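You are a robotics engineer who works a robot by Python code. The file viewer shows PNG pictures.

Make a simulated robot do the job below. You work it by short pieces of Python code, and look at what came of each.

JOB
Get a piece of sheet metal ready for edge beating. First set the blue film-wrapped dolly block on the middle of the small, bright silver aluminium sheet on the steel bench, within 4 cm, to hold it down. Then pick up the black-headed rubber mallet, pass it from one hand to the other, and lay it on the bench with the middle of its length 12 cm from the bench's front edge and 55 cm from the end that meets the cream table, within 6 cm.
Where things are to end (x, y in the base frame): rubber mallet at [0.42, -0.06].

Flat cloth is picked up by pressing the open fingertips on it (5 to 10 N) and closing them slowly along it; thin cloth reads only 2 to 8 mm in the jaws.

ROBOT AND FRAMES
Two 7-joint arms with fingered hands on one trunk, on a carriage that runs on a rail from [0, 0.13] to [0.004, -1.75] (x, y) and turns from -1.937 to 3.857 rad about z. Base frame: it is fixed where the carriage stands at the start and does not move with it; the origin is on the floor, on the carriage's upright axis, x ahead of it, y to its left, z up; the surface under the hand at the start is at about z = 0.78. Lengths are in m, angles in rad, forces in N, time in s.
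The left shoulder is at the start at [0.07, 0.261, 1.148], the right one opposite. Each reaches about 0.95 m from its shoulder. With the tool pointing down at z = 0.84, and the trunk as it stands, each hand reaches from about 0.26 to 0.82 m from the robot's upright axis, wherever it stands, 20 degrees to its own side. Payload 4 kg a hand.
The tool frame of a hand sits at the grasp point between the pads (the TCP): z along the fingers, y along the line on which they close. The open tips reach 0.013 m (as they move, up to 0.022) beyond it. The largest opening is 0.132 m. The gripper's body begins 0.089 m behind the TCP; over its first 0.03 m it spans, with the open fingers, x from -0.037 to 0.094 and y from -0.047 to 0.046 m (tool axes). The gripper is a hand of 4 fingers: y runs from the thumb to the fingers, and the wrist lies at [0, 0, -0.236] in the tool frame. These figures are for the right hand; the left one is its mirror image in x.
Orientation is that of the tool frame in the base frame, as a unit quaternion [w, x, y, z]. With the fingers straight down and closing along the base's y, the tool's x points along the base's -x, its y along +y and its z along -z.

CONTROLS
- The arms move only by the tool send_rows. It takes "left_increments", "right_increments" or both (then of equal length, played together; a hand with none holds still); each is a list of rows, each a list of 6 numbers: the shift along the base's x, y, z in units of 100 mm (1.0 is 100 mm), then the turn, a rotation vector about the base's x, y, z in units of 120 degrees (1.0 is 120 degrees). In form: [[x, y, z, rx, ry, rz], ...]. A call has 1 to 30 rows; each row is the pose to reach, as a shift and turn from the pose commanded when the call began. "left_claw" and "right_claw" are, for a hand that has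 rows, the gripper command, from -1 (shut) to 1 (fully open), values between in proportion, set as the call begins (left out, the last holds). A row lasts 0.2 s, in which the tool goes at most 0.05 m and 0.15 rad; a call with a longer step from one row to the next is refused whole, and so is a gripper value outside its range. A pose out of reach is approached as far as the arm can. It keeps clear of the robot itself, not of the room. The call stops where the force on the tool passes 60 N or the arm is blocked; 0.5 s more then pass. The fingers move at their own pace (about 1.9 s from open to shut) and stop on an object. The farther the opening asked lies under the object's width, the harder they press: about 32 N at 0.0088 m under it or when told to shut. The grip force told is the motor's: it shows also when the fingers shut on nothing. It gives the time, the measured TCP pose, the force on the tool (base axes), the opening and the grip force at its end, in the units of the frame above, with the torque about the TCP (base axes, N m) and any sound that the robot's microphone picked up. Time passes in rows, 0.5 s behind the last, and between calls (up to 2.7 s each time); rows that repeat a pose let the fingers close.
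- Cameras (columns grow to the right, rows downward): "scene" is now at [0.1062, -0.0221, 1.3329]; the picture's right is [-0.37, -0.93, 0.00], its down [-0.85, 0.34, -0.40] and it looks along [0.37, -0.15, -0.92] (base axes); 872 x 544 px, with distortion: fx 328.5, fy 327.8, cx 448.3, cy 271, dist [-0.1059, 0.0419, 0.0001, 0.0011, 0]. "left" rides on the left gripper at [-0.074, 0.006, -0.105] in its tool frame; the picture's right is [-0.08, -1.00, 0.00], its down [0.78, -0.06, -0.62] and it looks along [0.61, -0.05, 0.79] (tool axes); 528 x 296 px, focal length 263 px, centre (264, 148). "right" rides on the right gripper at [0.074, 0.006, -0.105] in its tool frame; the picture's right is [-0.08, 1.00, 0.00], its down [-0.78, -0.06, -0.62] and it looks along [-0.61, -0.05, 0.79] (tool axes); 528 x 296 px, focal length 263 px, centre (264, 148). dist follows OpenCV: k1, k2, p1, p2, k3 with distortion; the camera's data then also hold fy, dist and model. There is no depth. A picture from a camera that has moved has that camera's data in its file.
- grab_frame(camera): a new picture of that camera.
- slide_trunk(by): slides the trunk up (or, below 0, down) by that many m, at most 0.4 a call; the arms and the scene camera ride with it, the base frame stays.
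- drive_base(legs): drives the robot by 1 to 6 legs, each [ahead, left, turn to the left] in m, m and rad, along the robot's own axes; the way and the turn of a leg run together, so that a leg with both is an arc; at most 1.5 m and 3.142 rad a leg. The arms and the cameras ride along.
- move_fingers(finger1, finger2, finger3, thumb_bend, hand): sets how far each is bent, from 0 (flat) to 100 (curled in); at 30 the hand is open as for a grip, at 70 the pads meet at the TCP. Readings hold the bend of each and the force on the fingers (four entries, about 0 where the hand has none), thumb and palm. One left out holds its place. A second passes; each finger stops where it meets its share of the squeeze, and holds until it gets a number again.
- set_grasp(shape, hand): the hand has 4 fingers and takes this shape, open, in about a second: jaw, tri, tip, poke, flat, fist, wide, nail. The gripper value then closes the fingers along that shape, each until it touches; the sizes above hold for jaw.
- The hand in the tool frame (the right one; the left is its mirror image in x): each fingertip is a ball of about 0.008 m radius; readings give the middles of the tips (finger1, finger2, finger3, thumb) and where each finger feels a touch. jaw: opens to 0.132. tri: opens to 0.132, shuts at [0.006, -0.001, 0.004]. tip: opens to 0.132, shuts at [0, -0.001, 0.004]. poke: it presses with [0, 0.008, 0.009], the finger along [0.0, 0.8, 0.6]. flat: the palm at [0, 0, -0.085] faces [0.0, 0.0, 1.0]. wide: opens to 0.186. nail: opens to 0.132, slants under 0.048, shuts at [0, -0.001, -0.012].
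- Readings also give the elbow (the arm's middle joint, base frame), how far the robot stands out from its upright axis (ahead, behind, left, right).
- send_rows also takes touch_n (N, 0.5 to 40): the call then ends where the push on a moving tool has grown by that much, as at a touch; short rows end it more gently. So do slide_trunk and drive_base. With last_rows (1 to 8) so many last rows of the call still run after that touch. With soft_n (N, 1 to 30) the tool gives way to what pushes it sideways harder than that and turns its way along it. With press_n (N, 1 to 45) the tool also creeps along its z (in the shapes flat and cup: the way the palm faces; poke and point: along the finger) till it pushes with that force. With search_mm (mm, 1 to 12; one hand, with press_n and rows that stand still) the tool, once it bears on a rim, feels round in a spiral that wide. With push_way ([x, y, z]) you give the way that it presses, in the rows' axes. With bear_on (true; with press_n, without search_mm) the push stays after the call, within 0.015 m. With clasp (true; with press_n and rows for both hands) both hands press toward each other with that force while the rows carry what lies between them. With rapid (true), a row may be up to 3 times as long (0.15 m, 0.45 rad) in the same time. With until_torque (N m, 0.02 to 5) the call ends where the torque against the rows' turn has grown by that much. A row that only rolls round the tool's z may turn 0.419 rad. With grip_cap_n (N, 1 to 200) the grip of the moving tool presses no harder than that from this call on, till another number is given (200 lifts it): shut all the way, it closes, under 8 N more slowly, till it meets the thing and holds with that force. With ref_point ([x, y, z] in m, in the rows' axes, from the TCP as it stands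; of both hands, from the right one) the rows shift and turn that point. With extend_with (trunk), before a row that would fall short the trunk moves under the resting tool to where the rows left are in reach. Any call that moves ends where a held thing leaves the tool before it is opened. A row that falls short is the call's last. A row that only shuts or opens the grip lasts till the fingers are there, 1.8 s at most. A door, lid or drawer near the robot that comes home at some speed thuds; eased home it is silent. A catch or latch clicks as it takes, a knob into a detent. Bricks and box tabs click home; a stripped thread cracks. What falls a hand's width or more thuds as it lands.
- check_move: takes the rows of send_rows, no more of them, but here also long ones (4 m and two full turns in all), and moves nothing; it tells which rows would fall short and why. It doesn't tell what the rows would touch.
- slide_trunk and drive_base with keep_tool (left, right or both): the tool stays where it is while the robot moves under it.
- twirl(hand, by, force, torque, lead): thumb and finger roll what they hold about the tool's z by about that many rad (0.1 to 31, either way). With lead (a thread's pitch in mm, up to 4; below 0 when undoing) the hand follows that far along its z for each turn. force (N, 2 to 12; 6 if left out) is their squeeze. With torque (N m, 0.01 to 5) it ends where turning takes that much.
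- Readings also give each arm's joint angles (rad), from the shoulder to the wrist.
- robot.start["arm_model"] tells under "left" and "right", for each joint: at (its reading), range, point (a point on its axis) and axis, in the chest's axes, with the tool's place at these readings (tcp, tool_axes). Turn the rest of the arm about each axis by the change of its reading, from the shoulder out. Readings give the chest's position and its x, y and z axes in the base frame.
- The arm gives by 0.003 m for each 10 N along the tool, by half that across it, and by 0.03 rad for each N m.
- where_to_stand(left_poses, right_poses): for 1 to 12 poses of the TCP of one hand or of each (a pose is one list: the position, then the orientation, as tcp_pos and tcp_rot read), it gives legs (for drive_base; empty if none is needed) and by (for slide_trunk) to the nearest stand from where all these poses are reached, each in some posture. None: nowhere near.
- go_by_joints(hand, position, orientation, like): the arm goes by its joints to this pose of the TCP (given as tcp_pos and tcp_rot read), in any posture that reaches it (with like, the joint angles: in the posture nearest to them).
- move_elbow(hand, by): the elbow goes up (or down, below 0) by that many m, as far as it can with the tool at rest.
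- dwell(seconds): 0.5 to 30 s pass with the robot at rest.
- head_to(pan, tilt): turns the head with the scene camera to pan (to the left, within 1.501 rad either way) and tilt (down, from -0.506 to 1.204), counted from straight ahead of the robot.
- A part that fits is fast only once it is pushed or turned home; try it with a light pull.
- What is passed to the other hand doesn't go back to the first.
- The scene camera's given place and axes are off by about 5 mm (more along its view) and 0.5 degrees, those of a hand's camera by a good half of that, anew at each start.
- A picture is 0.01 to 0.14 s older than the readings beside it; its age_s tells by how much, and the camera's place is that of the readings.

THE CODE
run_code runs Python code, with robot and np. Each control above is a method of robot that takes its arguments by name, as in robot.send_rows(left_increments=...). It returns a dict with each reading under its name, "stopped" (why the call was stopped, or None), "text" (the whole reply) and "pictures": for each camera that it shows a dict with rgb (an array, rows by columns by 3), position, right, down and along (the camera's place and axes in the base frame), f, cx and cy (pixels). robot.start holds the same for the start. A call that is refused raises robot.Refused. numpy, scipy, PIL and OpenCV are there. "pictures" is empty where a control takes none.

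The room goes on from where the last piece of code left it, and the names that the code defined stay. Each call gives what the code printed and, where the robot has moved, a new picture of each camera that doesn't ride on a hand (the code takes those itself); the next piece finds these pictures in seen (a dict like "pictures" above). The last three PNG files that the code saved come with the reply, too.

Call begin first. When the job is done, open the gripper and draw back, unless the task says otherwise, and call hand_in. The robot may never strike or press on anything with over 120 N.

Request:
begin()

```text
The code runs in /workdir/runs/start0.
time_s: 0.0
left_tcp_pos: [0.627, 0.2383, 1.0587]
left_tcp_rot: [0.0, 0.0, 1.0, 0.0]
left_ft_force: [0.1, -0.3, 0.6]
left_moment: [0.0, 0.01, 0.0]
left_gripper_width: 0.1318
left_finger_force: 0.1
left_shape: jaw
left_bend: [30.0, 30.0, 30.0, 30.0]
left_finger forces: [0.0, 0.1, 0.0, 0.1, 0.1, 0.0]
left_fingertips: [[-0.0234, 0.074, 0.0049], [0.0001, 0.0735, 0.0054], [0.0228, 0.0747, 0.0053], [-0.0002, -0.0762, 0.004]]
left_joint angles: [1.662, 0.602, -1.292, 1.22, -1.614, 1.908, -0.949]
left_elbow: [0.3923, 0.4479, 1.188]
right_tcp_pos: [0.6411, -0.1941, 1.0568]
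right_tcp_rot: [0.001, 0.0, 1.0, -0.001]
right_ft_force: [0.3, 0.1, 0.7]
right_moment: [0.0, -0.01, -0.01]
right_gripper_width: 0.1318
right_finger_force: 0.1
right_shape: jaw
right_bend: [30.0, 30.0, 30.0, 30.0]
right_finger forces: [0.0, 0.0, 0.0, 0.0, 0.1, 0.1]
right_fingertips: [[0.0232, 0.0737, 0.0053], [0.0008, 0.0738, 0.0051], [-0.023, 0.0739, 0.0051], [-0.0003, -0.0748, 0.0036]]
right_joint angles: [1.55, 0.485, -1.121, 1.564, 1.546, -2.011, -0.503]
right_elbow: [0.4126, -0.4077, 1.1559]
trunk travel left (down, up): [-0.625, 0.315]
robot x, y, heading: [-0.0015, 0.0018, -0.002]
stands out: [0.727, 0.219, 0.526, 1.96]
chest position: [-0.0002, -0.0006, 1.1479]
chest axes: [[1.0, 0.0, 0.0], [0.0, 1.0, 0.0], [0.0, 0.0, 1.0]]
head pan, tilt: [-0.375, 1.159]
at 0 s; pictures: scene
```

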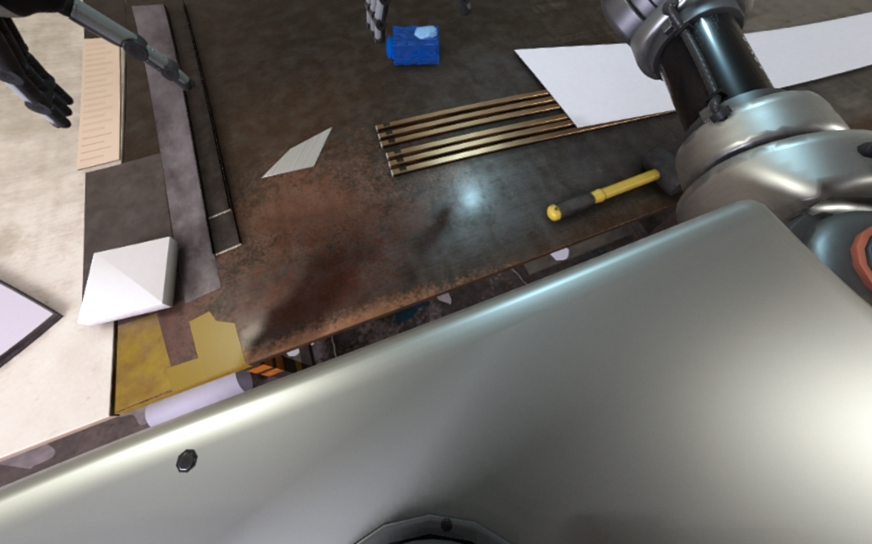

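```python
import numpy as np, cv2
from PIL import Image
print(robot.start.keys())
p=robot.start['pictures']['scene']
print({k:v for k,v in p.items() if k!='rgb'})
def save(p,name,scale=1):
    im=Image.fromarray(p['rgb'])
    if scale!=1: im=im.resize((int(im.width*scale),int(im.height*scale)),Image.LANCZOS)
    im.save(name)
P={}
for c in ['left','right']:
    r=robot.grab_frame(camera=c)
    P[c]=r['pictures'][c]
    print({k:v for k,v in P[c].items() if k!='rgb'})
    save(P[c],c+'.png',2)
save(p,'scene0.png',2)
S0=p
print(robot.start['arm_model'])
```

```text
dict_keys(['stopped', 'text', 'time_s', 'left_tcp_pos', 'left_tcp_rot', 'left_ft_force', 'left_moment', 'left_gripper_width', 'left_finger_force', 'left_shape', 'left_bend', 'left_finger forces', 'left_fingertips', 'left_joint angles', 'left_elbow', 'right_tcp_pos', 'right_tcp_rot', 'right_ft_force', 'right_moment', 'right_gripper_width', 'right_finger_force', 'right_shape', 'right_bend', 'right_finger forces', 'right_fingertips', 'right_joint angles', 'right_elbow', 'trunk travel left (down, up)', 'robot x, y, heading', 'stands out', 'chest position', 'chest axes', 'head pan, tilt', 'pictures', 'arm_model'])
{'position': array([ 0.1062, -0.0221,  1.3329]), 'right': array([-0.3658, -0.9307,  0.    ]), 'down': array([-0.8528,  0.3352, -0.4005]), 'along': array([ 0.3727, -0.1465, -0.9163]), 'f': 328.5, 'cx': 448.3, 'cy': 271.0, 'fy': 327.8, 'dist': array([-1.059e-01,  4.190e-02,  1.000e-04,  1.100e-03,  0.000e+00]), 'model': 'radial', 'age_s': 0.077}
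{'position': array([0.7007, 0.2442, 1.1635]), 'right': array([ 0.0773, -0.997 , -0.    ]), 'down': array([-0.7856, -0.061 ,  0.6158]), 'along': array([-0.614 , -0.0475, -0.7879]), 'f': 262.7, 'cx': 264.0, 'cy': 148.0, 'age_s': 0.093}
{'position': array([ 0.5666, -0.1886,  1.1617]), 'right': array([ 7.540e-02,  9.971e-01, -6.000e-04]), 'down': array([ 0.7848, -0.059 ,  0.617 ]), 'along': array([ 0.6151, -0.047 , -0.787 ]), 'f': 262.7, 'cx': 264.0, 'cy': 148.0, 'age_s': 0.073}
{'left': {'at': [1.66225, 0.60196, -1.29137, 1.21999, -1.61391, 1.90747, -0.94963], 'range': [[-1.15192, 2.96706], [-0.40143, 2.56563], [-2.56563, 2.56563], [0.03491, 2.51327], [-2.86234, 2.86234], [-2.00713, 2.00713], [-3.00197, 3.00197]], 'point': [[0.07, 0.1879, 0.0], [0.07, 0.261, 0.0], [0.1618, 0.3243, 0.0084], [0.392, 0.4472, 0.0382], [0.4917, 0.4143, 0.0719], [0.6265, 0.2382, 0.1461], [0.6265, 0.2382, 0.0911]], 'axis': [[0.0, -1.0, 0.0], [-0.0913, 0.0, 0.9958], [-0.8208, -0.5663, -0.0753], [0.2433, -0.2272, -0.943], [-0.7675, 0.5494, -0.3304], [0.5821, 0.8131, -0.0001], [0.0, 0.0001, 1.0]], 'slides': [False, False, False, False, False, False, False], 'tcp': [0.6265, 0.2382, -0.0902], 'tool_axes': [[-1.0, 0.0001, 0.0], [0.0001, 1.0, -0.0001], [0.0, -0.0001, -1.0]]}, 'right': {'at': [1.54898, 0.48573, -1.12137, 1.56382, 1.54601, -2.00992, -0.50335], 'range': [[-1.15192, 2.96706], [-0.40143, 2.56563], [-2.56563, 2.56563], [0.03491, 2.51327], [-2.86234, 2.86234], [-2.00713, 2.00713], [-3.00197, 3.00197]], 'point': [[0.07, -0.188, 0.0], [0.07, -0.2611, 0.0], [0.1688, -0.3132, -0.0022], [0.4129, -0.41, 0.0061], [0.4866, -0.3409, 0.0504], [0.6413, -0.1939, 0.1459], [0.6413, -0.1939, 0.0909]], 'axis': [[0.0, -1.0, 0.0], [-0.0218, 0.0, -0.9998], [0.8842, -0.4668, -0.0193], [-0.1832, -0.3843, 0.9049], [0.4359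, 0.7933, 0.4251], [0.8763, -0.4817, 0.0003], [0.0002, -0.0002, -1.0]], 'slides': [False, False, False, False, False, False, False], 'tcp': [0.6413, -0.194, -0.0904], 'tool_axes': [[-1.0, -0.0007, -0.0002], [-0.0007, 1.0, -0.0002], [0.0002, -0.0002, -1.0]]}}
at 0 s; pictures: left.png, right.png, scene0.png
```

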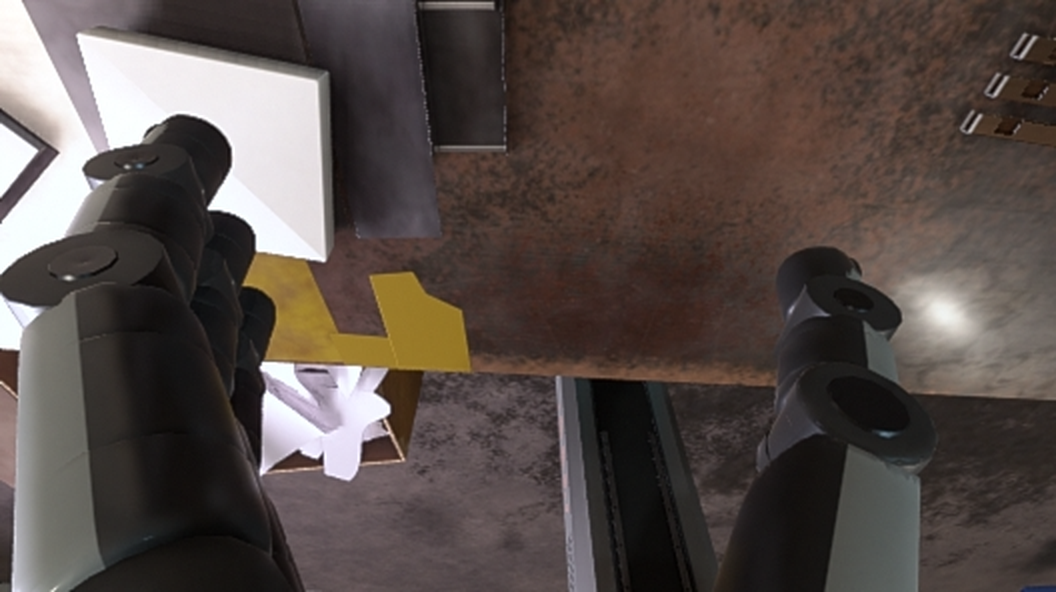

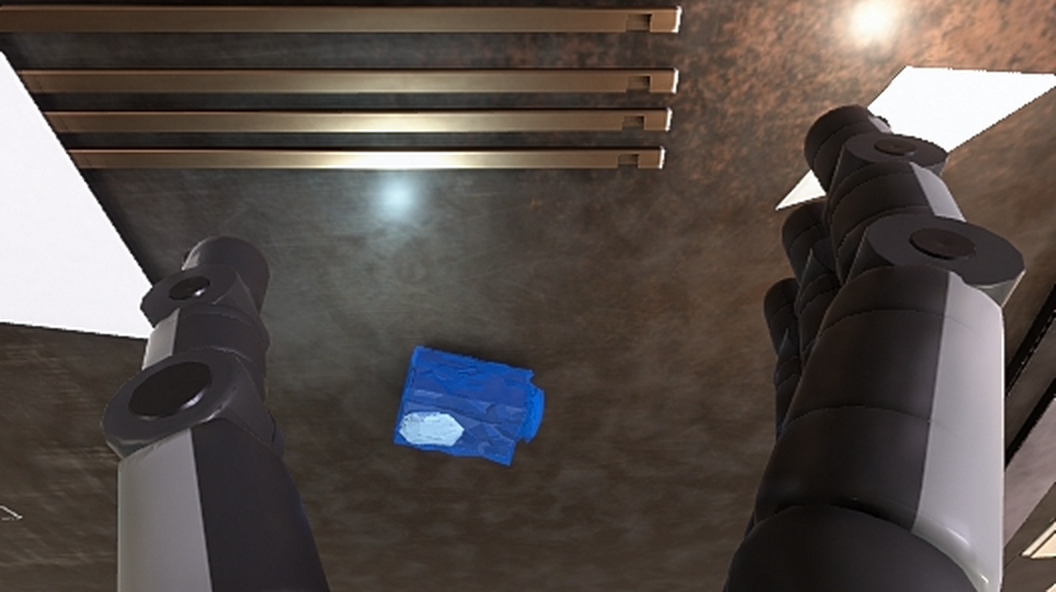

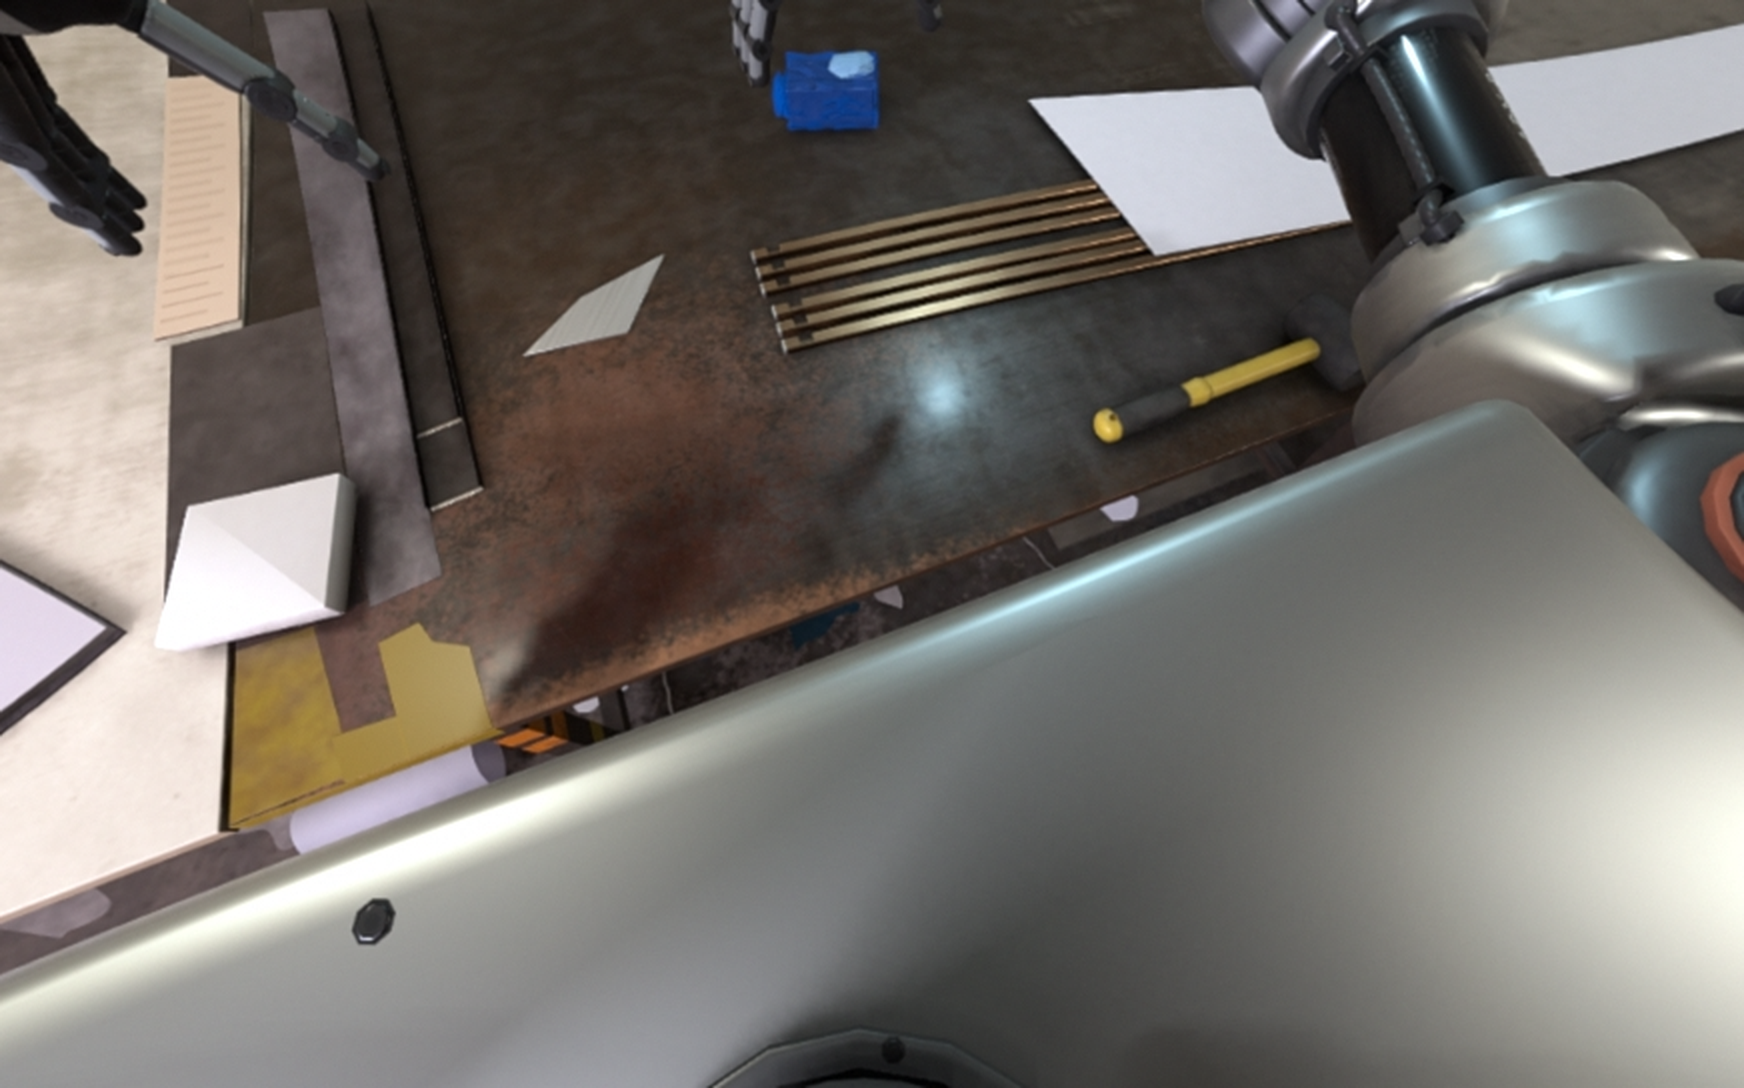

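```python
from scipy.spatial.transform import Rotation as Rot
def ray(p,u,v):
    f=p['f']; fy=p.get('fy',f)
    if 'dist' in p and p['dist'] is not None:
        K=np.array([[f,0,p['cx']],[0,fy,p['cy']],[0,0,1.]])
        xy=cv2.undistortPointsIter(np.array([[[u,v]]],float),K,np.array(p['dist'],float),None,None,(cv2.TERM_CRITERIA_COUNT|cv2.TERM_CRITERIA_EPS,100,1e-9))[0,0]
    else:
        xy=[(u-p['cx'])/f,(v-p['cy'])/fy]
    d=np.array(p['along'])+xy[0]*np.array(p['right'])+xy[1]*np.array(p['down'])
    return np.array(p['position']),d/np.linalg.norm(d)
def onz(p,u,v,z=0.78):
    o,d=ray(p,u,v); return o+d*(z-o[2])/d[2]
def proj(p,X):
    X=np.atleast_2d(X)-np.array(p['position'])
    c=np.stack([X@p['right'],X@p['down'],X@p['along']],1)
    f=p['f']; fy=p.get('fy',f)
    K=np.array([[f,0,p['cx']],[0,fy,p['cy']],[0,0,1.]])
    d=np.array(p['dist'],float) if p.get('dist') is not None else np.zeros(5)
    return cv2.projectPoints(c,np.zeros(3),np.zeros(3),K,d)[0][:,0]
def tri(obs):
    A=np.zeros((3,3));b=np.zeros(3)
    for p,u,v in obs:
        o,d=ray(p,u,v);M=np.eye(3)-np.outer(d,d);A+=M;b+=M@o
    X=np.linalg.solve(A,b)
    return X,[np.round(proj(p,X)[0]-[u,v],1) for p,u,v in obs]
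def ortho(p,name,x0,x1,y0,y1,z=0.78,res=0.001,grid=0.05):
    xs=np.arange(x1,x0,-res); ys=np.arange(y1,y0,-res)
    XX,YY=np.meshgrid(xs,ys,indexing='ij')
    X=np.stack([XX.ravel(),YY.ravel(),np.full(XX.size,z)],1)-np.array(p['position'])
    c=np.stack([X@p['right'],X@p['down'],X@p['along']],1)
    a=c[:,0]/c[:,2];b=c[:,1]/c[:,2]
    if p.get('dist') is not None:
        k1,k2,p1,p2,k3=p['dist'];r2=a*a+b*b;s=1+k1*r2+k2*r2*r2+k3*r2**3
        a,b=a*s+2*p1*a*b+p2*(r2+2*a*a),b*s+p1*(r2+2*b*b)+2*p2*a*b
    u=a*p['f']+p['cx'];v=b*p.get('fy',p['f'])+p['cy']
    u[c[:,2]<=0.01]=-10
    im=cv2.remap(np.ascontiguousarray(p['rgb']),u.reshape(XX.shape).astype(np.float32),v.reshape(XX.shape).astype(np.float32),cv2.INTER_CUBIC)
    if grid:
        ov=im.copy()
        for x in np.arange(np.ceil(x0/grid)*grid,x1,grid):
            r=int(round((x1-x)/res));cv2.line(ov,(0,r),(im.shape[1],r),(0,255,0),1);cv2.putText(im,'%.2f'%x,(2,r-2),0,0.4,(255,255,0),1);cv2.putText(ov,'%.2f'%x,(2,r-2),0,0.4,(255,255,0),1)
        for y in np.arange(np.ceil(y0/grid)*grid,y1,grid):
            c_=int(round((y1-y)/res));cv2.line(ov,(c_,0),(c_,im.shape[0]),(0,255,0),1);cv2.putText(im,'%.2f'%y,(c_+2,12),0,0.4,(255,255,0),1);cv2.putText(ov,'%.2f'%y,(c_+2,12),0,0.4,(255,255,0),1)
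        im=cv2.addWeighted(im,0.75,ov,0.25,0)
    Image.fromarray(im).save(name)
H=[]
for i,(pan,tilt) in enumerate([(0.0,0.75),(-0.9,0.8),(0.7,0.8)]):
    r=robot.head_to(pan=pan,tilt=tilt)
    p=r['pictures'].get('scene') or robot.grab_frame(camera='scene')['pictures']['scene']
    H.append(p); save(p,'h%d.png'%i,1.6)
```

```text
at 5 s; pictures: scene, h0.png, h1.png, h2.png
```

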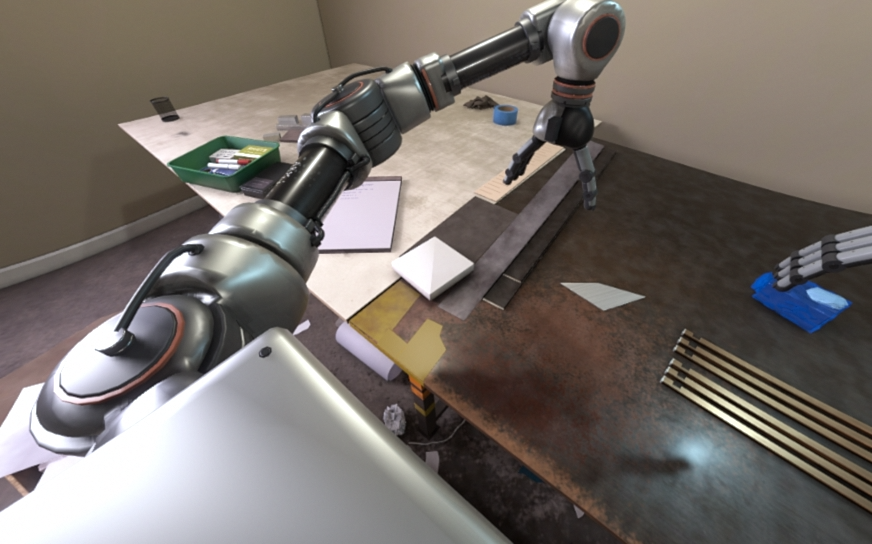

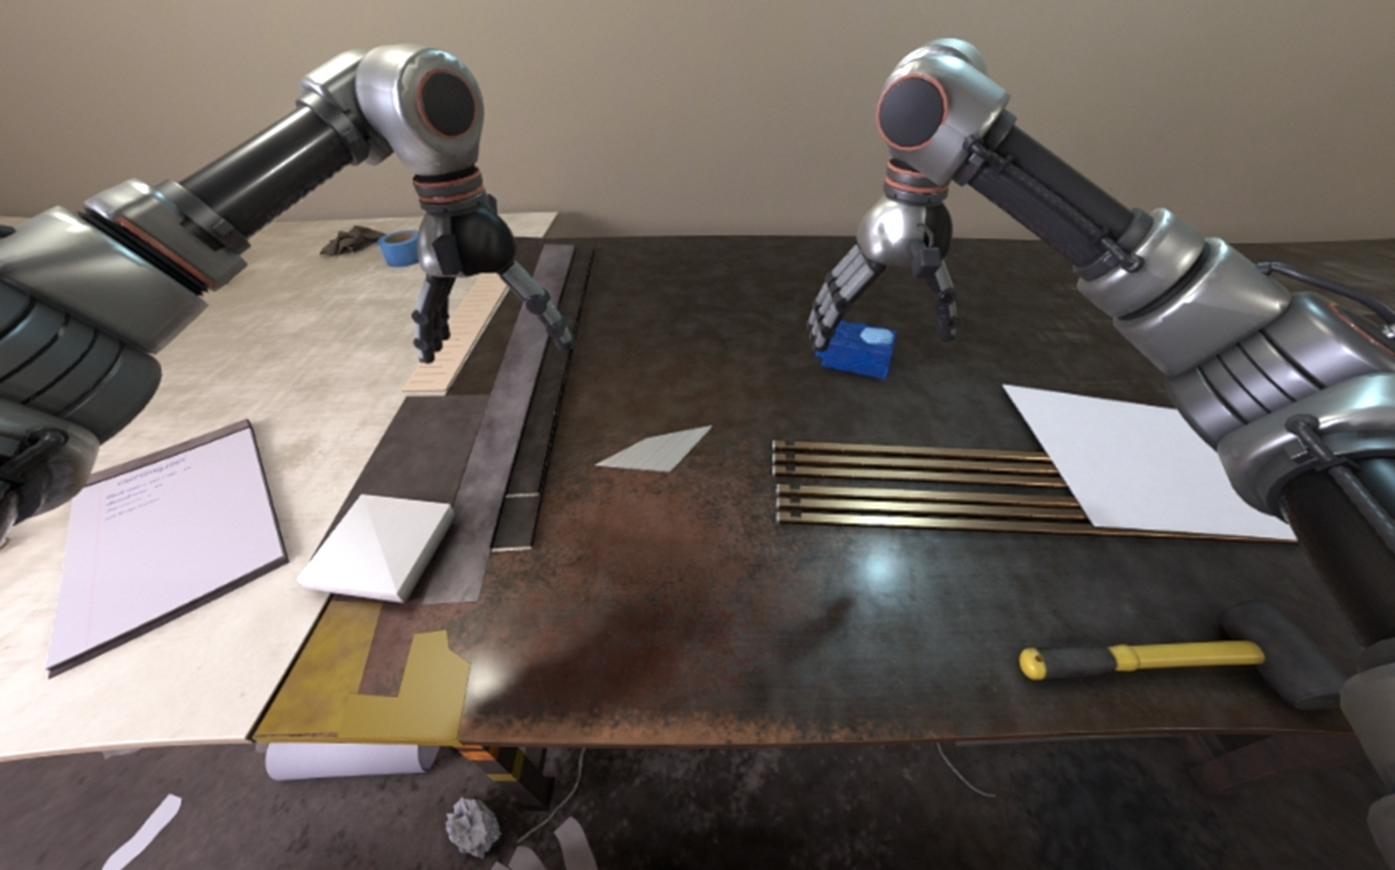

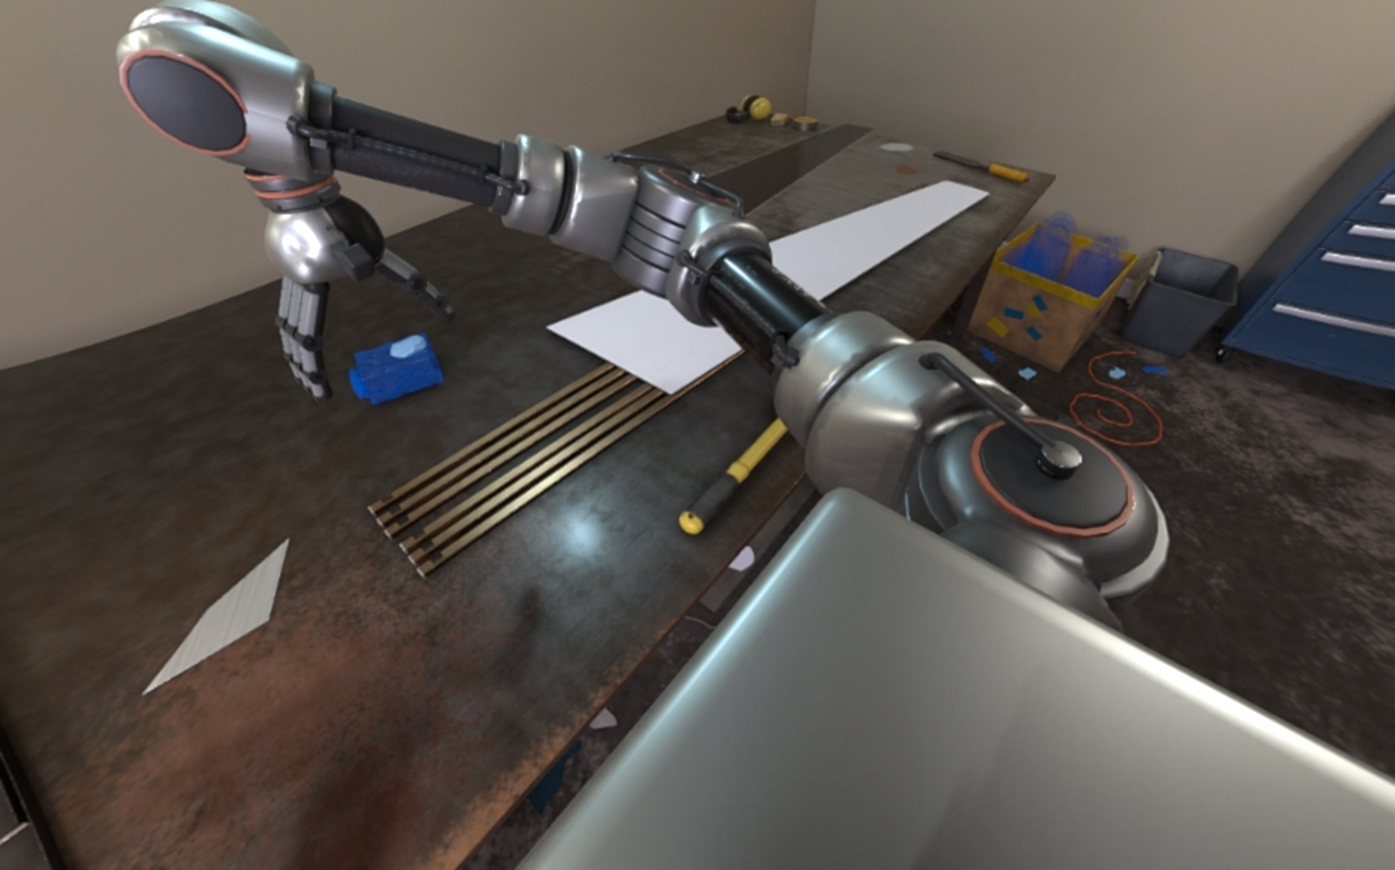

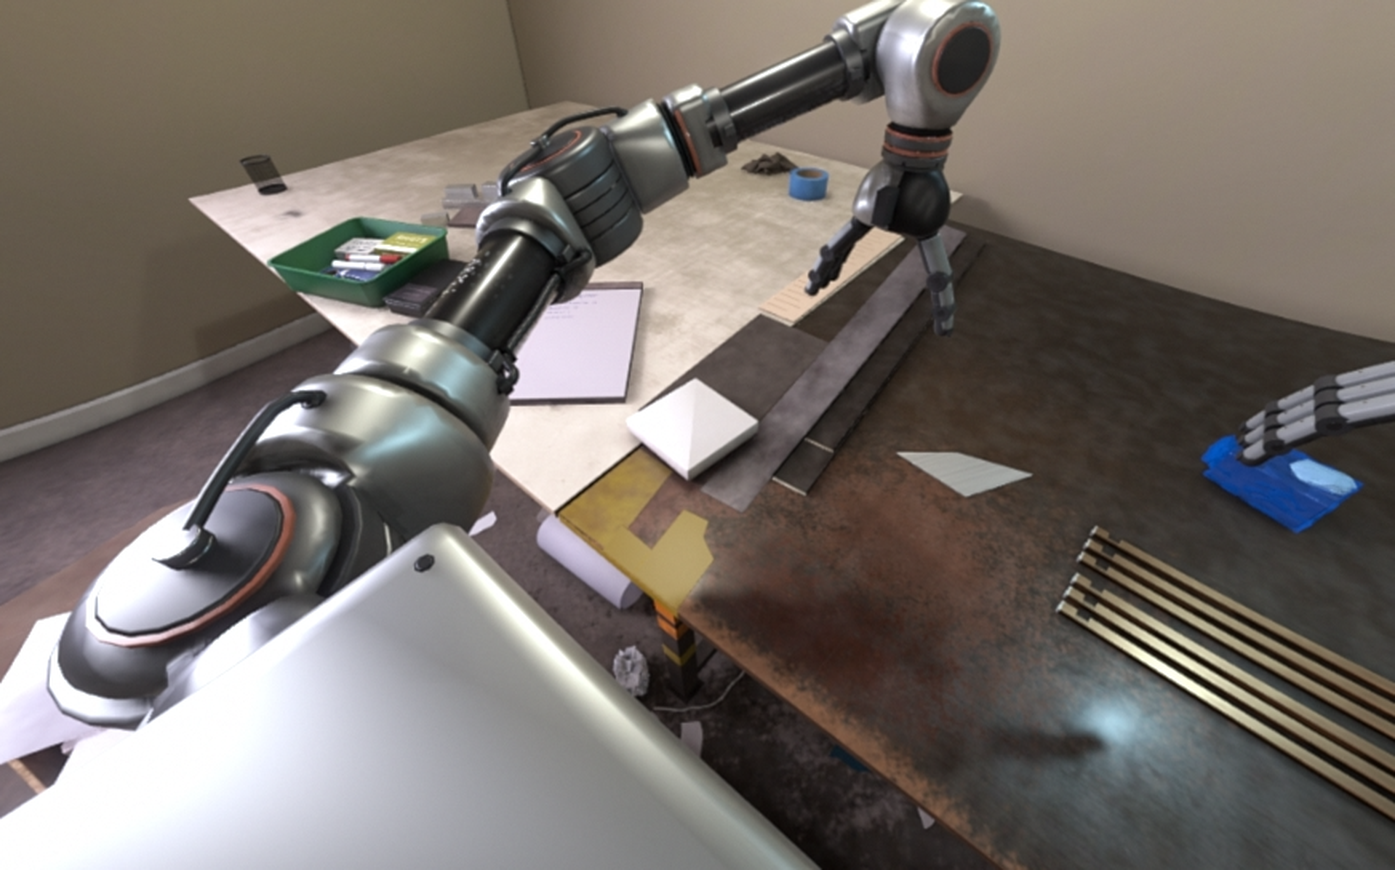

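```python
ortho(H[0],'o0.png',0.25,1.0,-0.7,0.6,res=0.001)
ortho(S0,'o1.png',0.25,1.0,-0.7,0.6,res=0.001)
ortho(P['right'],'o2.png',0.55,1.1,-0.5,0.3,res=0.0007)
```

```text
at 5 s; pictures: o0.png, o1.png, o2.png
```

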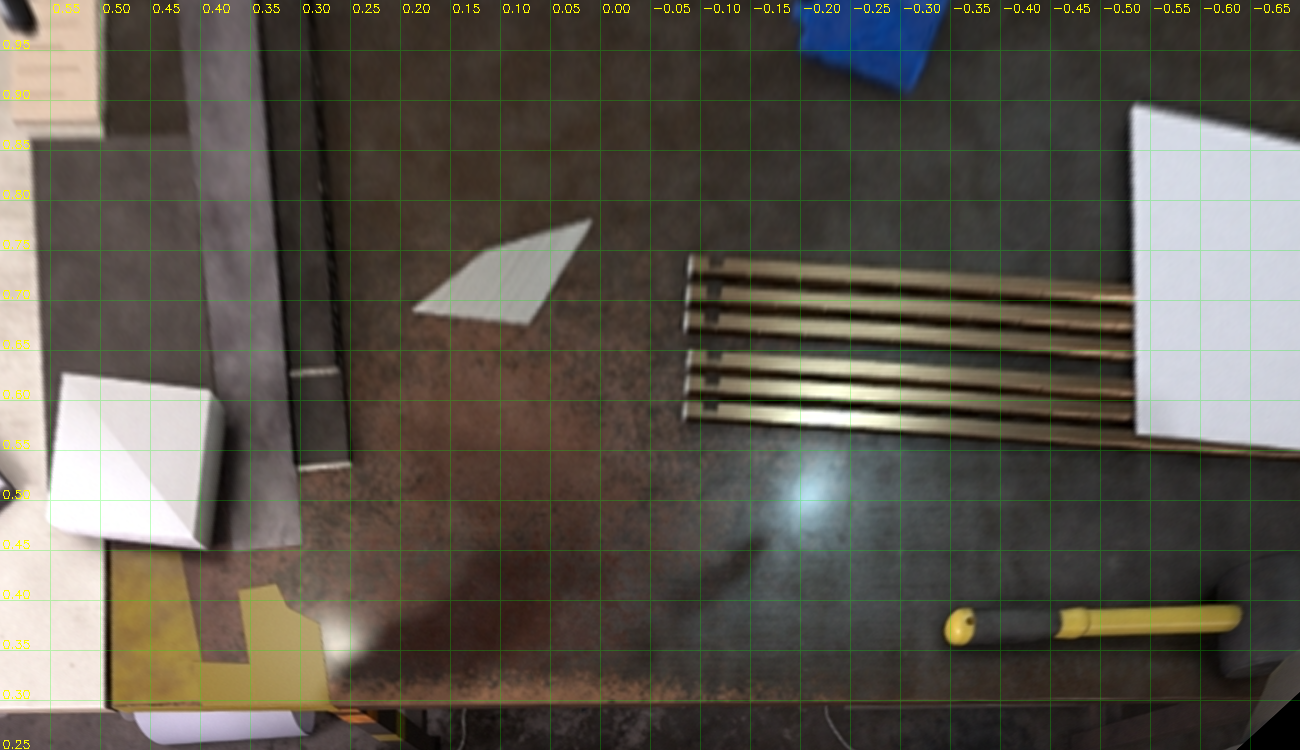

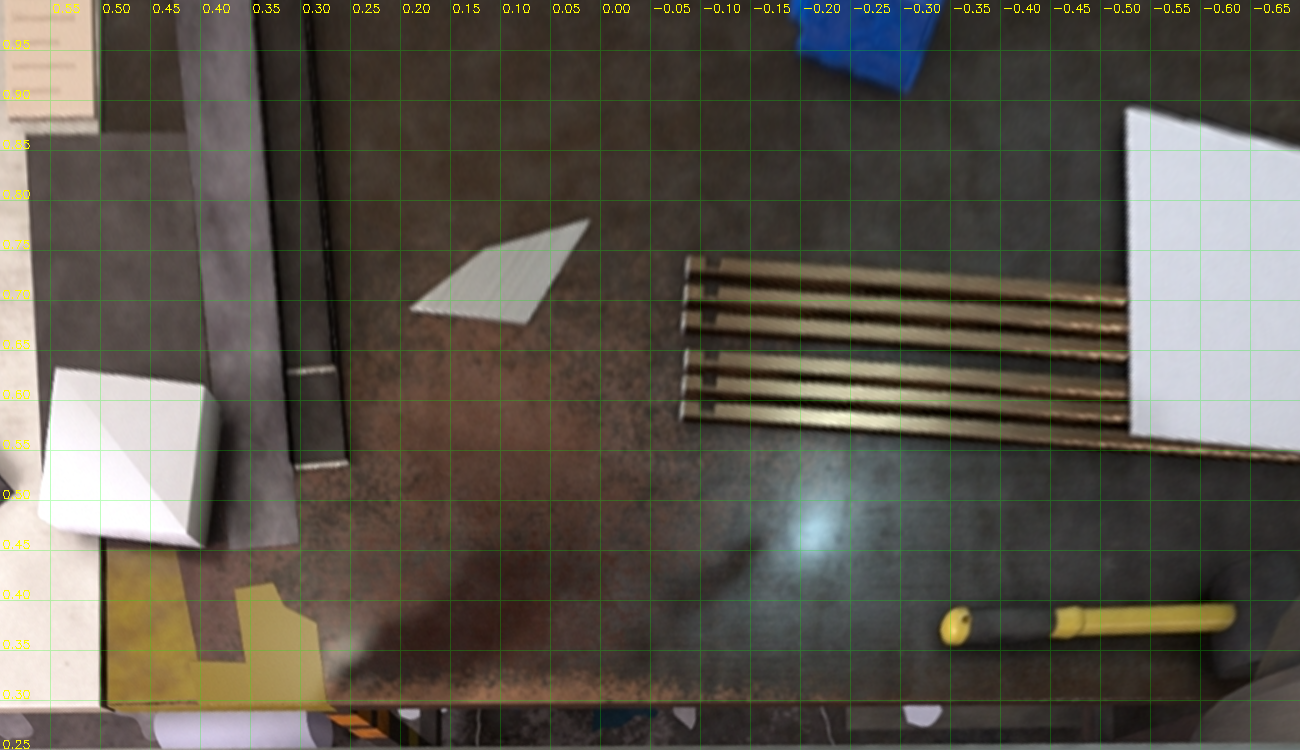

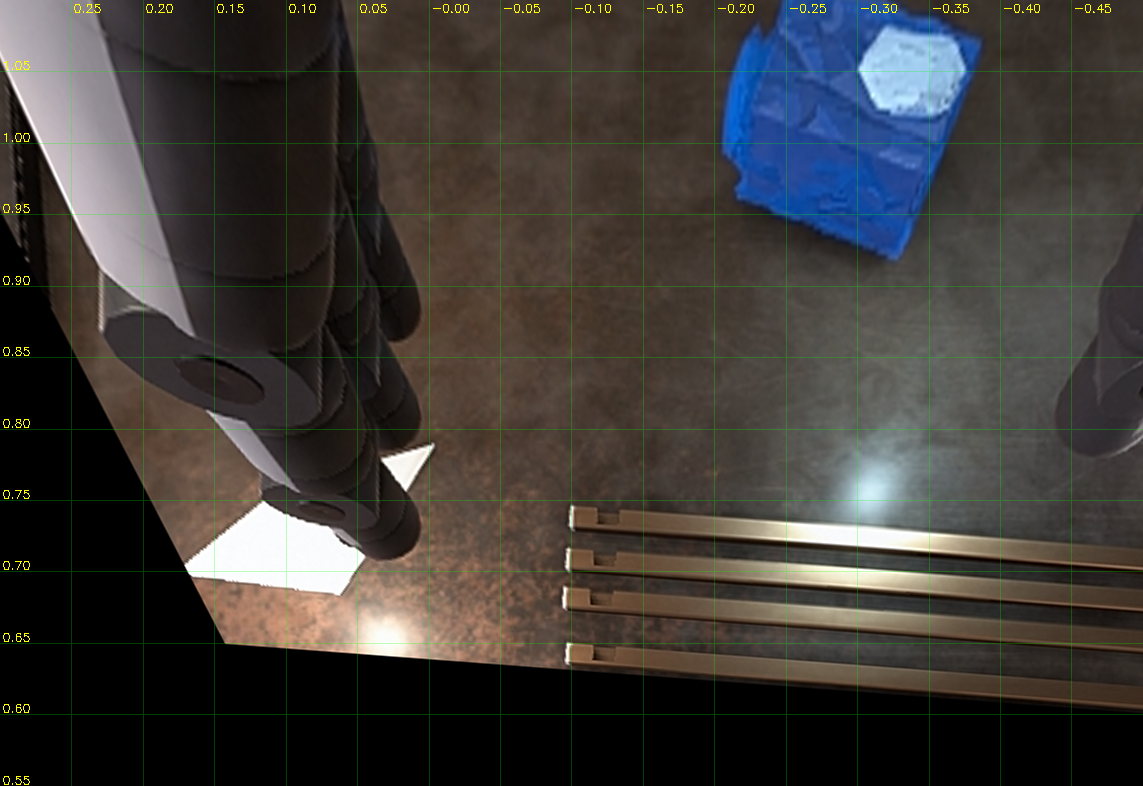

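```python
def R_of(q): return Rot.from_quat([q[1],q[2],q[3],q[0]])
def q_of(R):
    q=R.as_quat(); return [float(q[3]),float(q[0]),float(q[1]),float(q[2])]
def axesR(z,y):
    z=np.array(z,float);z/=np.linalg.norm(z);y=np.array(y,float);y-=z*(y@z);y/=np.linalg.norm(y)
    return Rot.from_matrix(np.stack([np.cross(y,z),y,z],1))
def down(yaw_deg):  # tool down, tool y at this heading in the base frame
    a=np.radians(yaw_deg); return axesR([0,0,-1],[np.cos(a),np.sin(a),0])
ST={'r':r}
def upd(r):
    ST['r']=r; return r
def pose(h):
    r=ST['r']; return np.array(r[h+'_tcp_pos']),R_of(r[h+'_tcp_rot'])
def mkrows(h,pos=None,R=None,step=0.03,astep=0.1,n=None,hold=0):
    p0,R0=pose(h)
    d=np.zeros(3) if pos is None else np.array(pos,float)-p0
    w=np.zeros(3) if R is None else (R*R0.inv()).as_rotvec()
    if n is None: n=max(1,int(np.ceil(max(np.linalg.norm(d)/step,np.linalg.norm(w)/astep))))
    rows=[list(map(float,np.r_[d*(i+1)/n/0.1,w*(i+1)/n/np.radians(120)])) for i in range(n)]
    return rows+[rows[-1]]*hold
def show(r=None,hands=('left','right')):
    r=r or ST['r']
    print('t',r['time_s'],'stopped',r['stopped'],'base',r.get('robot x, y, heading'),'chest',r.get('chest position'))
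    for h in hands:
        print(' ',h,'pos',r[h+'_tcp_pos'],'rot',r[h+'_tcp_rot'],'F',r[h+'_ft_force'],'M',r[h+'_moment'],'w',r[h+'_gripper_width'],'gf',r[h+'_finger_force'])
        print('     ff',r[h+'_finger forces'],'bend',r[h+'_bend'],'q',r[h+'_joint angles'],'elb',r[h+'_elbow'])
    for l in r['text'].split('\n'):
        if any(k in l.lower() for k in ['sound','heard','short','thud','touch']): print('  >>',l)
def move(h,pos=None,R=None,step=0.03,astep=0.1,n=None,hold=0,claw=None,quiet=False,**kw):
    rows=mkrows(h,pos,R,step,astep,n,hold)
    assert len(rows)<=30,len(rows)
    a={h+'_increments':rows}
    if claw is not None: a[h+'_claw']=claw
    r=upd(robot.send_rows(**a,**kw))
    if not quiet: show(r,(h,))
    return r
def chk(h,pos=None,R=None,**k):
    r=robot.check_move(**{h+'_increments':mkrows(h,pos,R,**k)}); print(r['text']); return r
def grab(c,name=None,scale=2):
    p=robot.grab_frame(camera=c)['pictures'][c]
    if name: save(p,name,scale)
    return p
def crop(p,name,u0,v0,u1,v1,s=8,pts=None):
    im=Image.fromarray(p['rgb'][v0:v1,u0:u1]).resize(((u1-u0)*s,(v1-v0)*s),Image.BICUBIC)
    im=np.array(im)
    for u in range((u0//10+1)*10,u1,10):
        x=int((u-u0+.5)*s);cv2.line(im,(x,0),(x,8),(255,255,0),1);cv2.putText(im,str(u),(x-12,20),0,0.35,(255,255,0),1)
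    for v in range((v0//10+1)*10,v1,10):
        y=int((v-v0+.5)*s);cv2.line(im,(0,y),(8,y),(255,255,0),1);cv2.putText(im,str(v),(10,y+4),0,0.35,(255,255,0),1)
    if pts is not None:
        for u,v in pts: cv2.circle(im,(int((u-u0+.5)*s),int((v-v0+.5)*s)),4,(255,0,0),1)
    Image.fromarray(im).save(name)
crop(P['right'],'c0.png',180,160,290,250,9)
crop(H[1],'c1.png',205,195,290,265,11)
for yaw in (-19,161):
    w=robot.where_to_stand(right_poses=[[0.97,-0.27,0.805]+q_of(down(yaw)),[0.97,-0.27,0.90]+q_of(down(yaw))]); print(yaw,w['text'])
    w=robot.where_to_stand(left_poses=[[0.97,-0.27,0.805]+q_of(down(yaw)),[0.97,-0.27,0.90]+q_of(down(yaw))]); print('L',yaw,w['text'])
print(r['text'])
```

```text
-19 legs: None
by: None
L -19 legs: None
by: None
161 legs: None
by: None
L 161 legs: None
by: None
time_s: 4.9
left_tcp_pos: [0.627, 0.2383, 1.0587]
left_tcp_rot: [0.0, 0.0, 1.0, 0.0]
left_ft_force: [-0.2, -0.3, 0.2]
left_moment: [0.01, 0.0, 0.0]
left_gripper_width: 0.1318
left_finger_force: 0.1
left_shape: jaw
left_bend: [30.0, 30.0, 30.0, 30.0]
left_finger forces: [0.0, 0.0, 0.0, 0.0, 0.1, 0.0]
left_fingertips: [[-0.0234, 0.074, 0.0049], [0.0001, 0.0735, 0.0054], [0.0228, 0.0747, 0.0053], [-0.0002, -0.0762, 0.004]]
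left_joint angles: [1.662, 0.602, -1.292, 1.22, -1.614, 1.908, -0.949]
left_elbow: [0.3923, 0.4479, 1.188]
right_tcp_pos: [0.6411, -0.1941, 1.0568]
right_tcp_rot: [0.001, 0.0, 1.0, -0.001]
right_ft_force: [0.6, -0.6, 0.6]
right_moment: [-0.01, -0.01, -0.02]
right_gripper_width: 0.1318
right_finger_force: 0.1
right_shape: jaw
right_bend: [30.0, 30.0, 30.0, 30.0]
right_finger forces: [0.0, 0.0, 0.0, 0.0, 0.0, 0.0]
right_fingertips: [[0.0232, 0.0737, 0.0053], [0.0008, 0.0738, 0.0051], [-0.023, 0.0739, 0.0051], [-0.0003, -0.0748, 0.0036]]
right_joint angles: [1.55, 0.485, -1.121, 1.564, 1.546, -2.011, -0.503]
right_elbow: [0.4126, -0.4077, 1.1559]
trunk travel left (down, up): [-0.625, 0.315]
robot x, y, heading: [-0.0015, 0.0018, -0.002]
stands out: [0.727, 0.219, 0.526, 1.96]
chest position: [-0.0002, -0.0006, 1.1479]
chest axes: [[1.0, 0.0, 0.0], [0.0, 1.0, 0.0], [0.0, 0.0, 1.0]]
head pan, tilt: [0.698, 0.799]
at 5 s; pictures: scene, c0.png, c1.png
```

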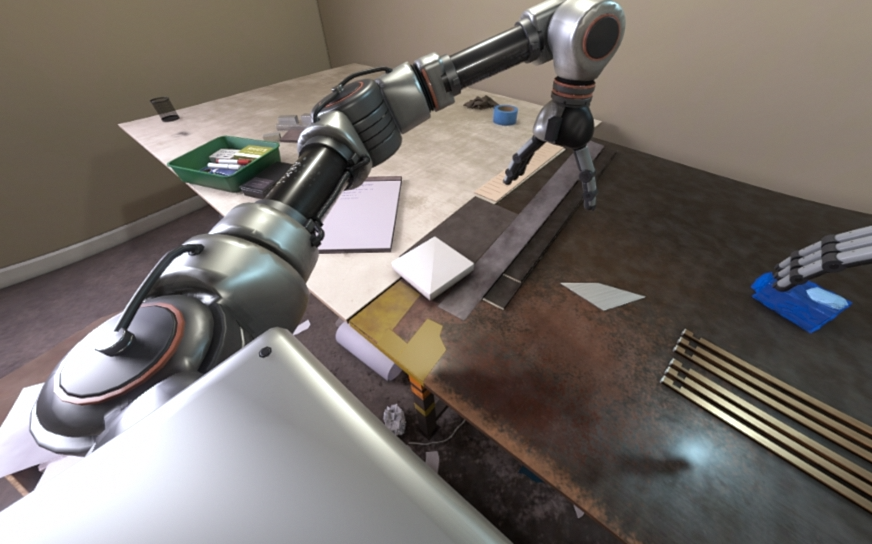

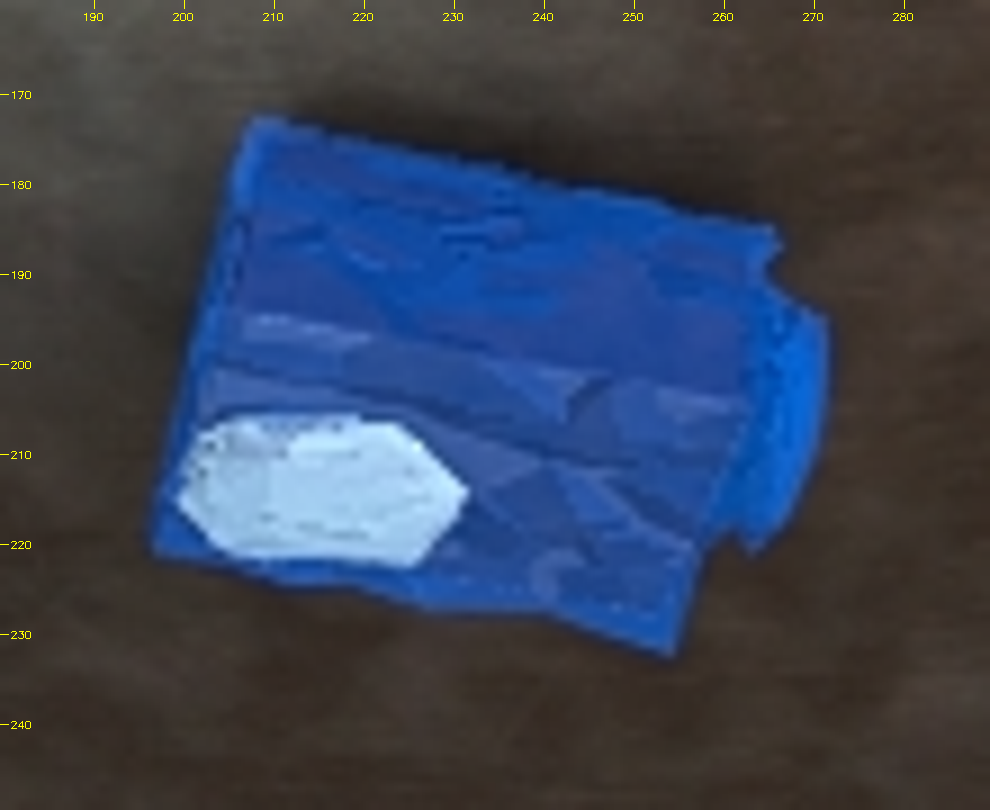

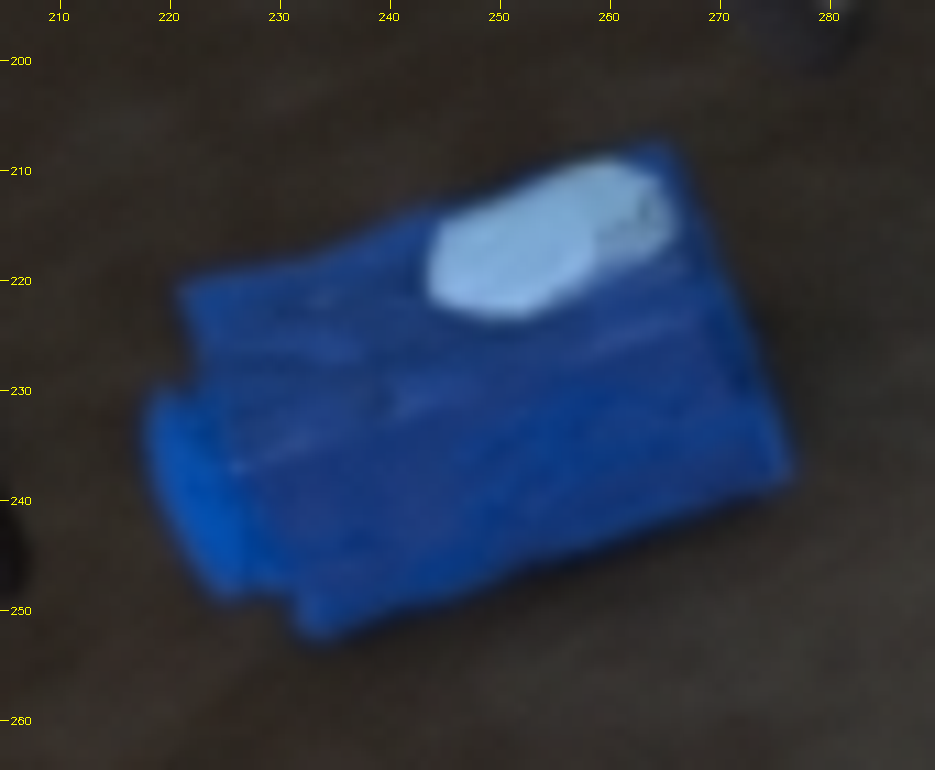

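```python
AM=robot.start['arm_model']
def fk(h,q,full=False):
    m=AM[h];R=np.eye(3);t=np.zeros(3);pts=[]
    for i in range(7):
        a=np.array(m['axis'][i]);a=a/np.linalg.norm(a);p=np.array(m['point'][i])
        pts.append(R@p+t)
        Ri=Rot.from_rotvec(a*(q[i]-m['at'][i])).as_matrix()
        t=R@(p-Ri@p)+t;R=R@Ri
    T=R@np.array(m['tcp'])+t;Rt=R@np.array(m['tool_axes']).T
    return (T,Rt,pts) if full else (T,Rt)
from scipy.optimize import least_squares
def ik(h,pos,R,chest,heading,q0=None,margin=0.03,tries=1,w0=0.002,seed=0):
    Rz=Rot.from_euler('z',heading).as_matrix()
    pl=Rz.T@(np.array(pos)-np.array(chest));Rl=Rz.T@R.as_matrix()
    rg=np.array(AM[h]['range']);lo=rg[:,0]+margin;hi=rg[:,1]-margin
    q0=np.array(AM[h]['at'] if q0 is None else q0);rng=np.random.default_rng(seed)
    out=[]
    for k in range(tries):
        qs=np.clip(q0,lo+1e-4,hi-1e-4) if k==0 else rng.uniform(lo,hi)
        def f(q):
            T,Rt=fk(h,q);return np.r_[T-pl,0.2*Rot.from_matrix(Rt@Rl.T).as_rotvec(),w0*(q-q0)]
        s=least_squares(f,qs,bounds=(lo,hi),max_nfev=100)
        e=np.linalg.norm(s.fun[:6]);T,Rt,pts=fk(h,s.x,True)
        out.append((round(e,4),np.round(s.x,2),np.round(Rz@pts[3]+chest,3)))
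    out.sort(key=lambda a:(a[0]>0.002,a[0] if a[0]>0.002 else np.linalg.norm(a[1]-q0)))
    return out[0] if tries==1 else out
print(fk('right',r['right_joint angles']))
V=[P['right']]
R0=pose('right')[1]
Rt=Rot.from_euler('y',-10,degrees=True)*R0
chk('right',[0.80,-0.25,0.97],Rt)
r=robot.head_to(pan=-0.25,tilt=0.75);upd(r)
```

```text
(array([ 0.64120915, -0.19374717, -0.08968633]), array([[-9.99999057e-01, -1.23021101e-03,  9.50356551e-04],
       [-1.23097018e-03,  9.99999154e-01, -8.40807454e-04],
       [-9.49461372e-04, -8.41836526e-04, -9.99999235e-01]]))
every row is in reach
right fingertips at the last pose, as now bent (base frame): [[0.778, -0.176, 0.961], [0.801, -0.176, 0.965], [0.824, -0.176, 0.969], [0.801, -0.325, 0.967]]
at 7 s; pictures: scene
```

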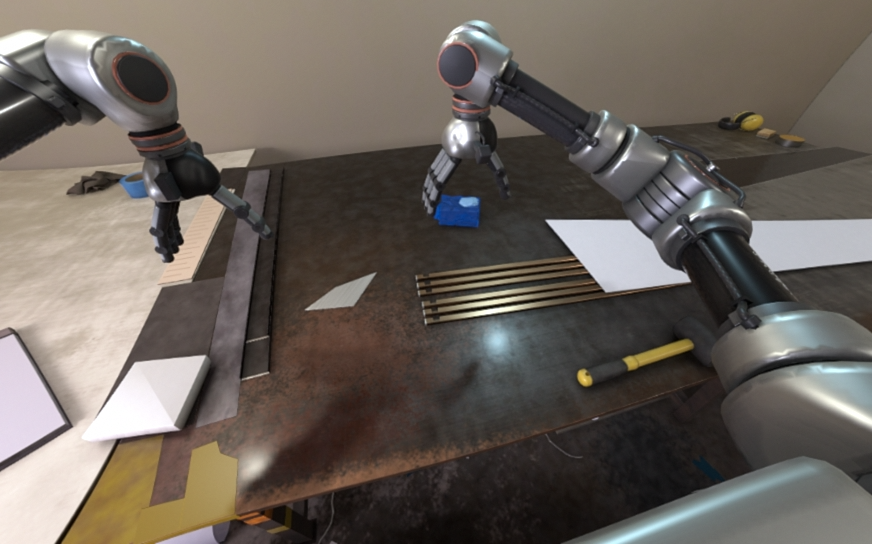

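```python
move('right',[0.80,-0.25,0.97],Rt,hold=2)
V.append(grab('right','v1.png'))
Rt2=Rot.from_euler('y',-25,degrees=True)*R0
chk('right',[0.84,-0.25,0.88],Rt2)
move('right',[0.84,-0.25,0.88],Rt2,hold=2)
V.append(grab('right','v2.png'))
```

```text
t 8.7 stopped None base [-0.0015, 0.0018, -0.002] chest [0.0011, 0.0004, 1.15]
  right pos [0.7999, -0.2501, 0.9707] rot [0.085, 0.001, 0.996, -0.002] F [-0.4, -0.3, 0.1] M [-0.01, -0.02, -0.04] w 0.1318 gf 0.2
     ff [0.0, 0.1, 0.0, 0.0, 0.0, 0.1] bend [30.0, 30.0, 30.0, 30.0] q [1.571, 0.318, -1.405, 0.902, 1.372, -1.559, -0.997] elb [0.4325, -0.3476, 1.1553]
every row is in reach
right fingertips at the last pose, as now bent (base frame): [[0.821, -0.176, 0.865], [0.842, -0.176, 0.875], [0.863, -0.176, 0.885], [0.842, -0.325, 0.876]]
t 10.2 stopped None base [-0.0015, 0.0018, -0.002] chest [0.001, 0.0005, 1.15]
  right pos [0.8399, -0.2505, 0.8798] rot [0.217, -0.001, 0.976, 0.001] F [-1.0, -0.2, 0.5] M [-0.01, -0.01, 0.01] w 0.1318 gf 0.2
     ff [0.0, 0.1, 0.0, 0.0, 0.0, 0.1] bend [30.0, 30.0, 30.0, 30.0] q [1.388, 0.401, -1.436, 1.063, 1.115, -1.197, -0.862] elb [0.4192, -0.3746, 1.0938]
at 10 s; pictures: scene, v1.png, v2.png
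```

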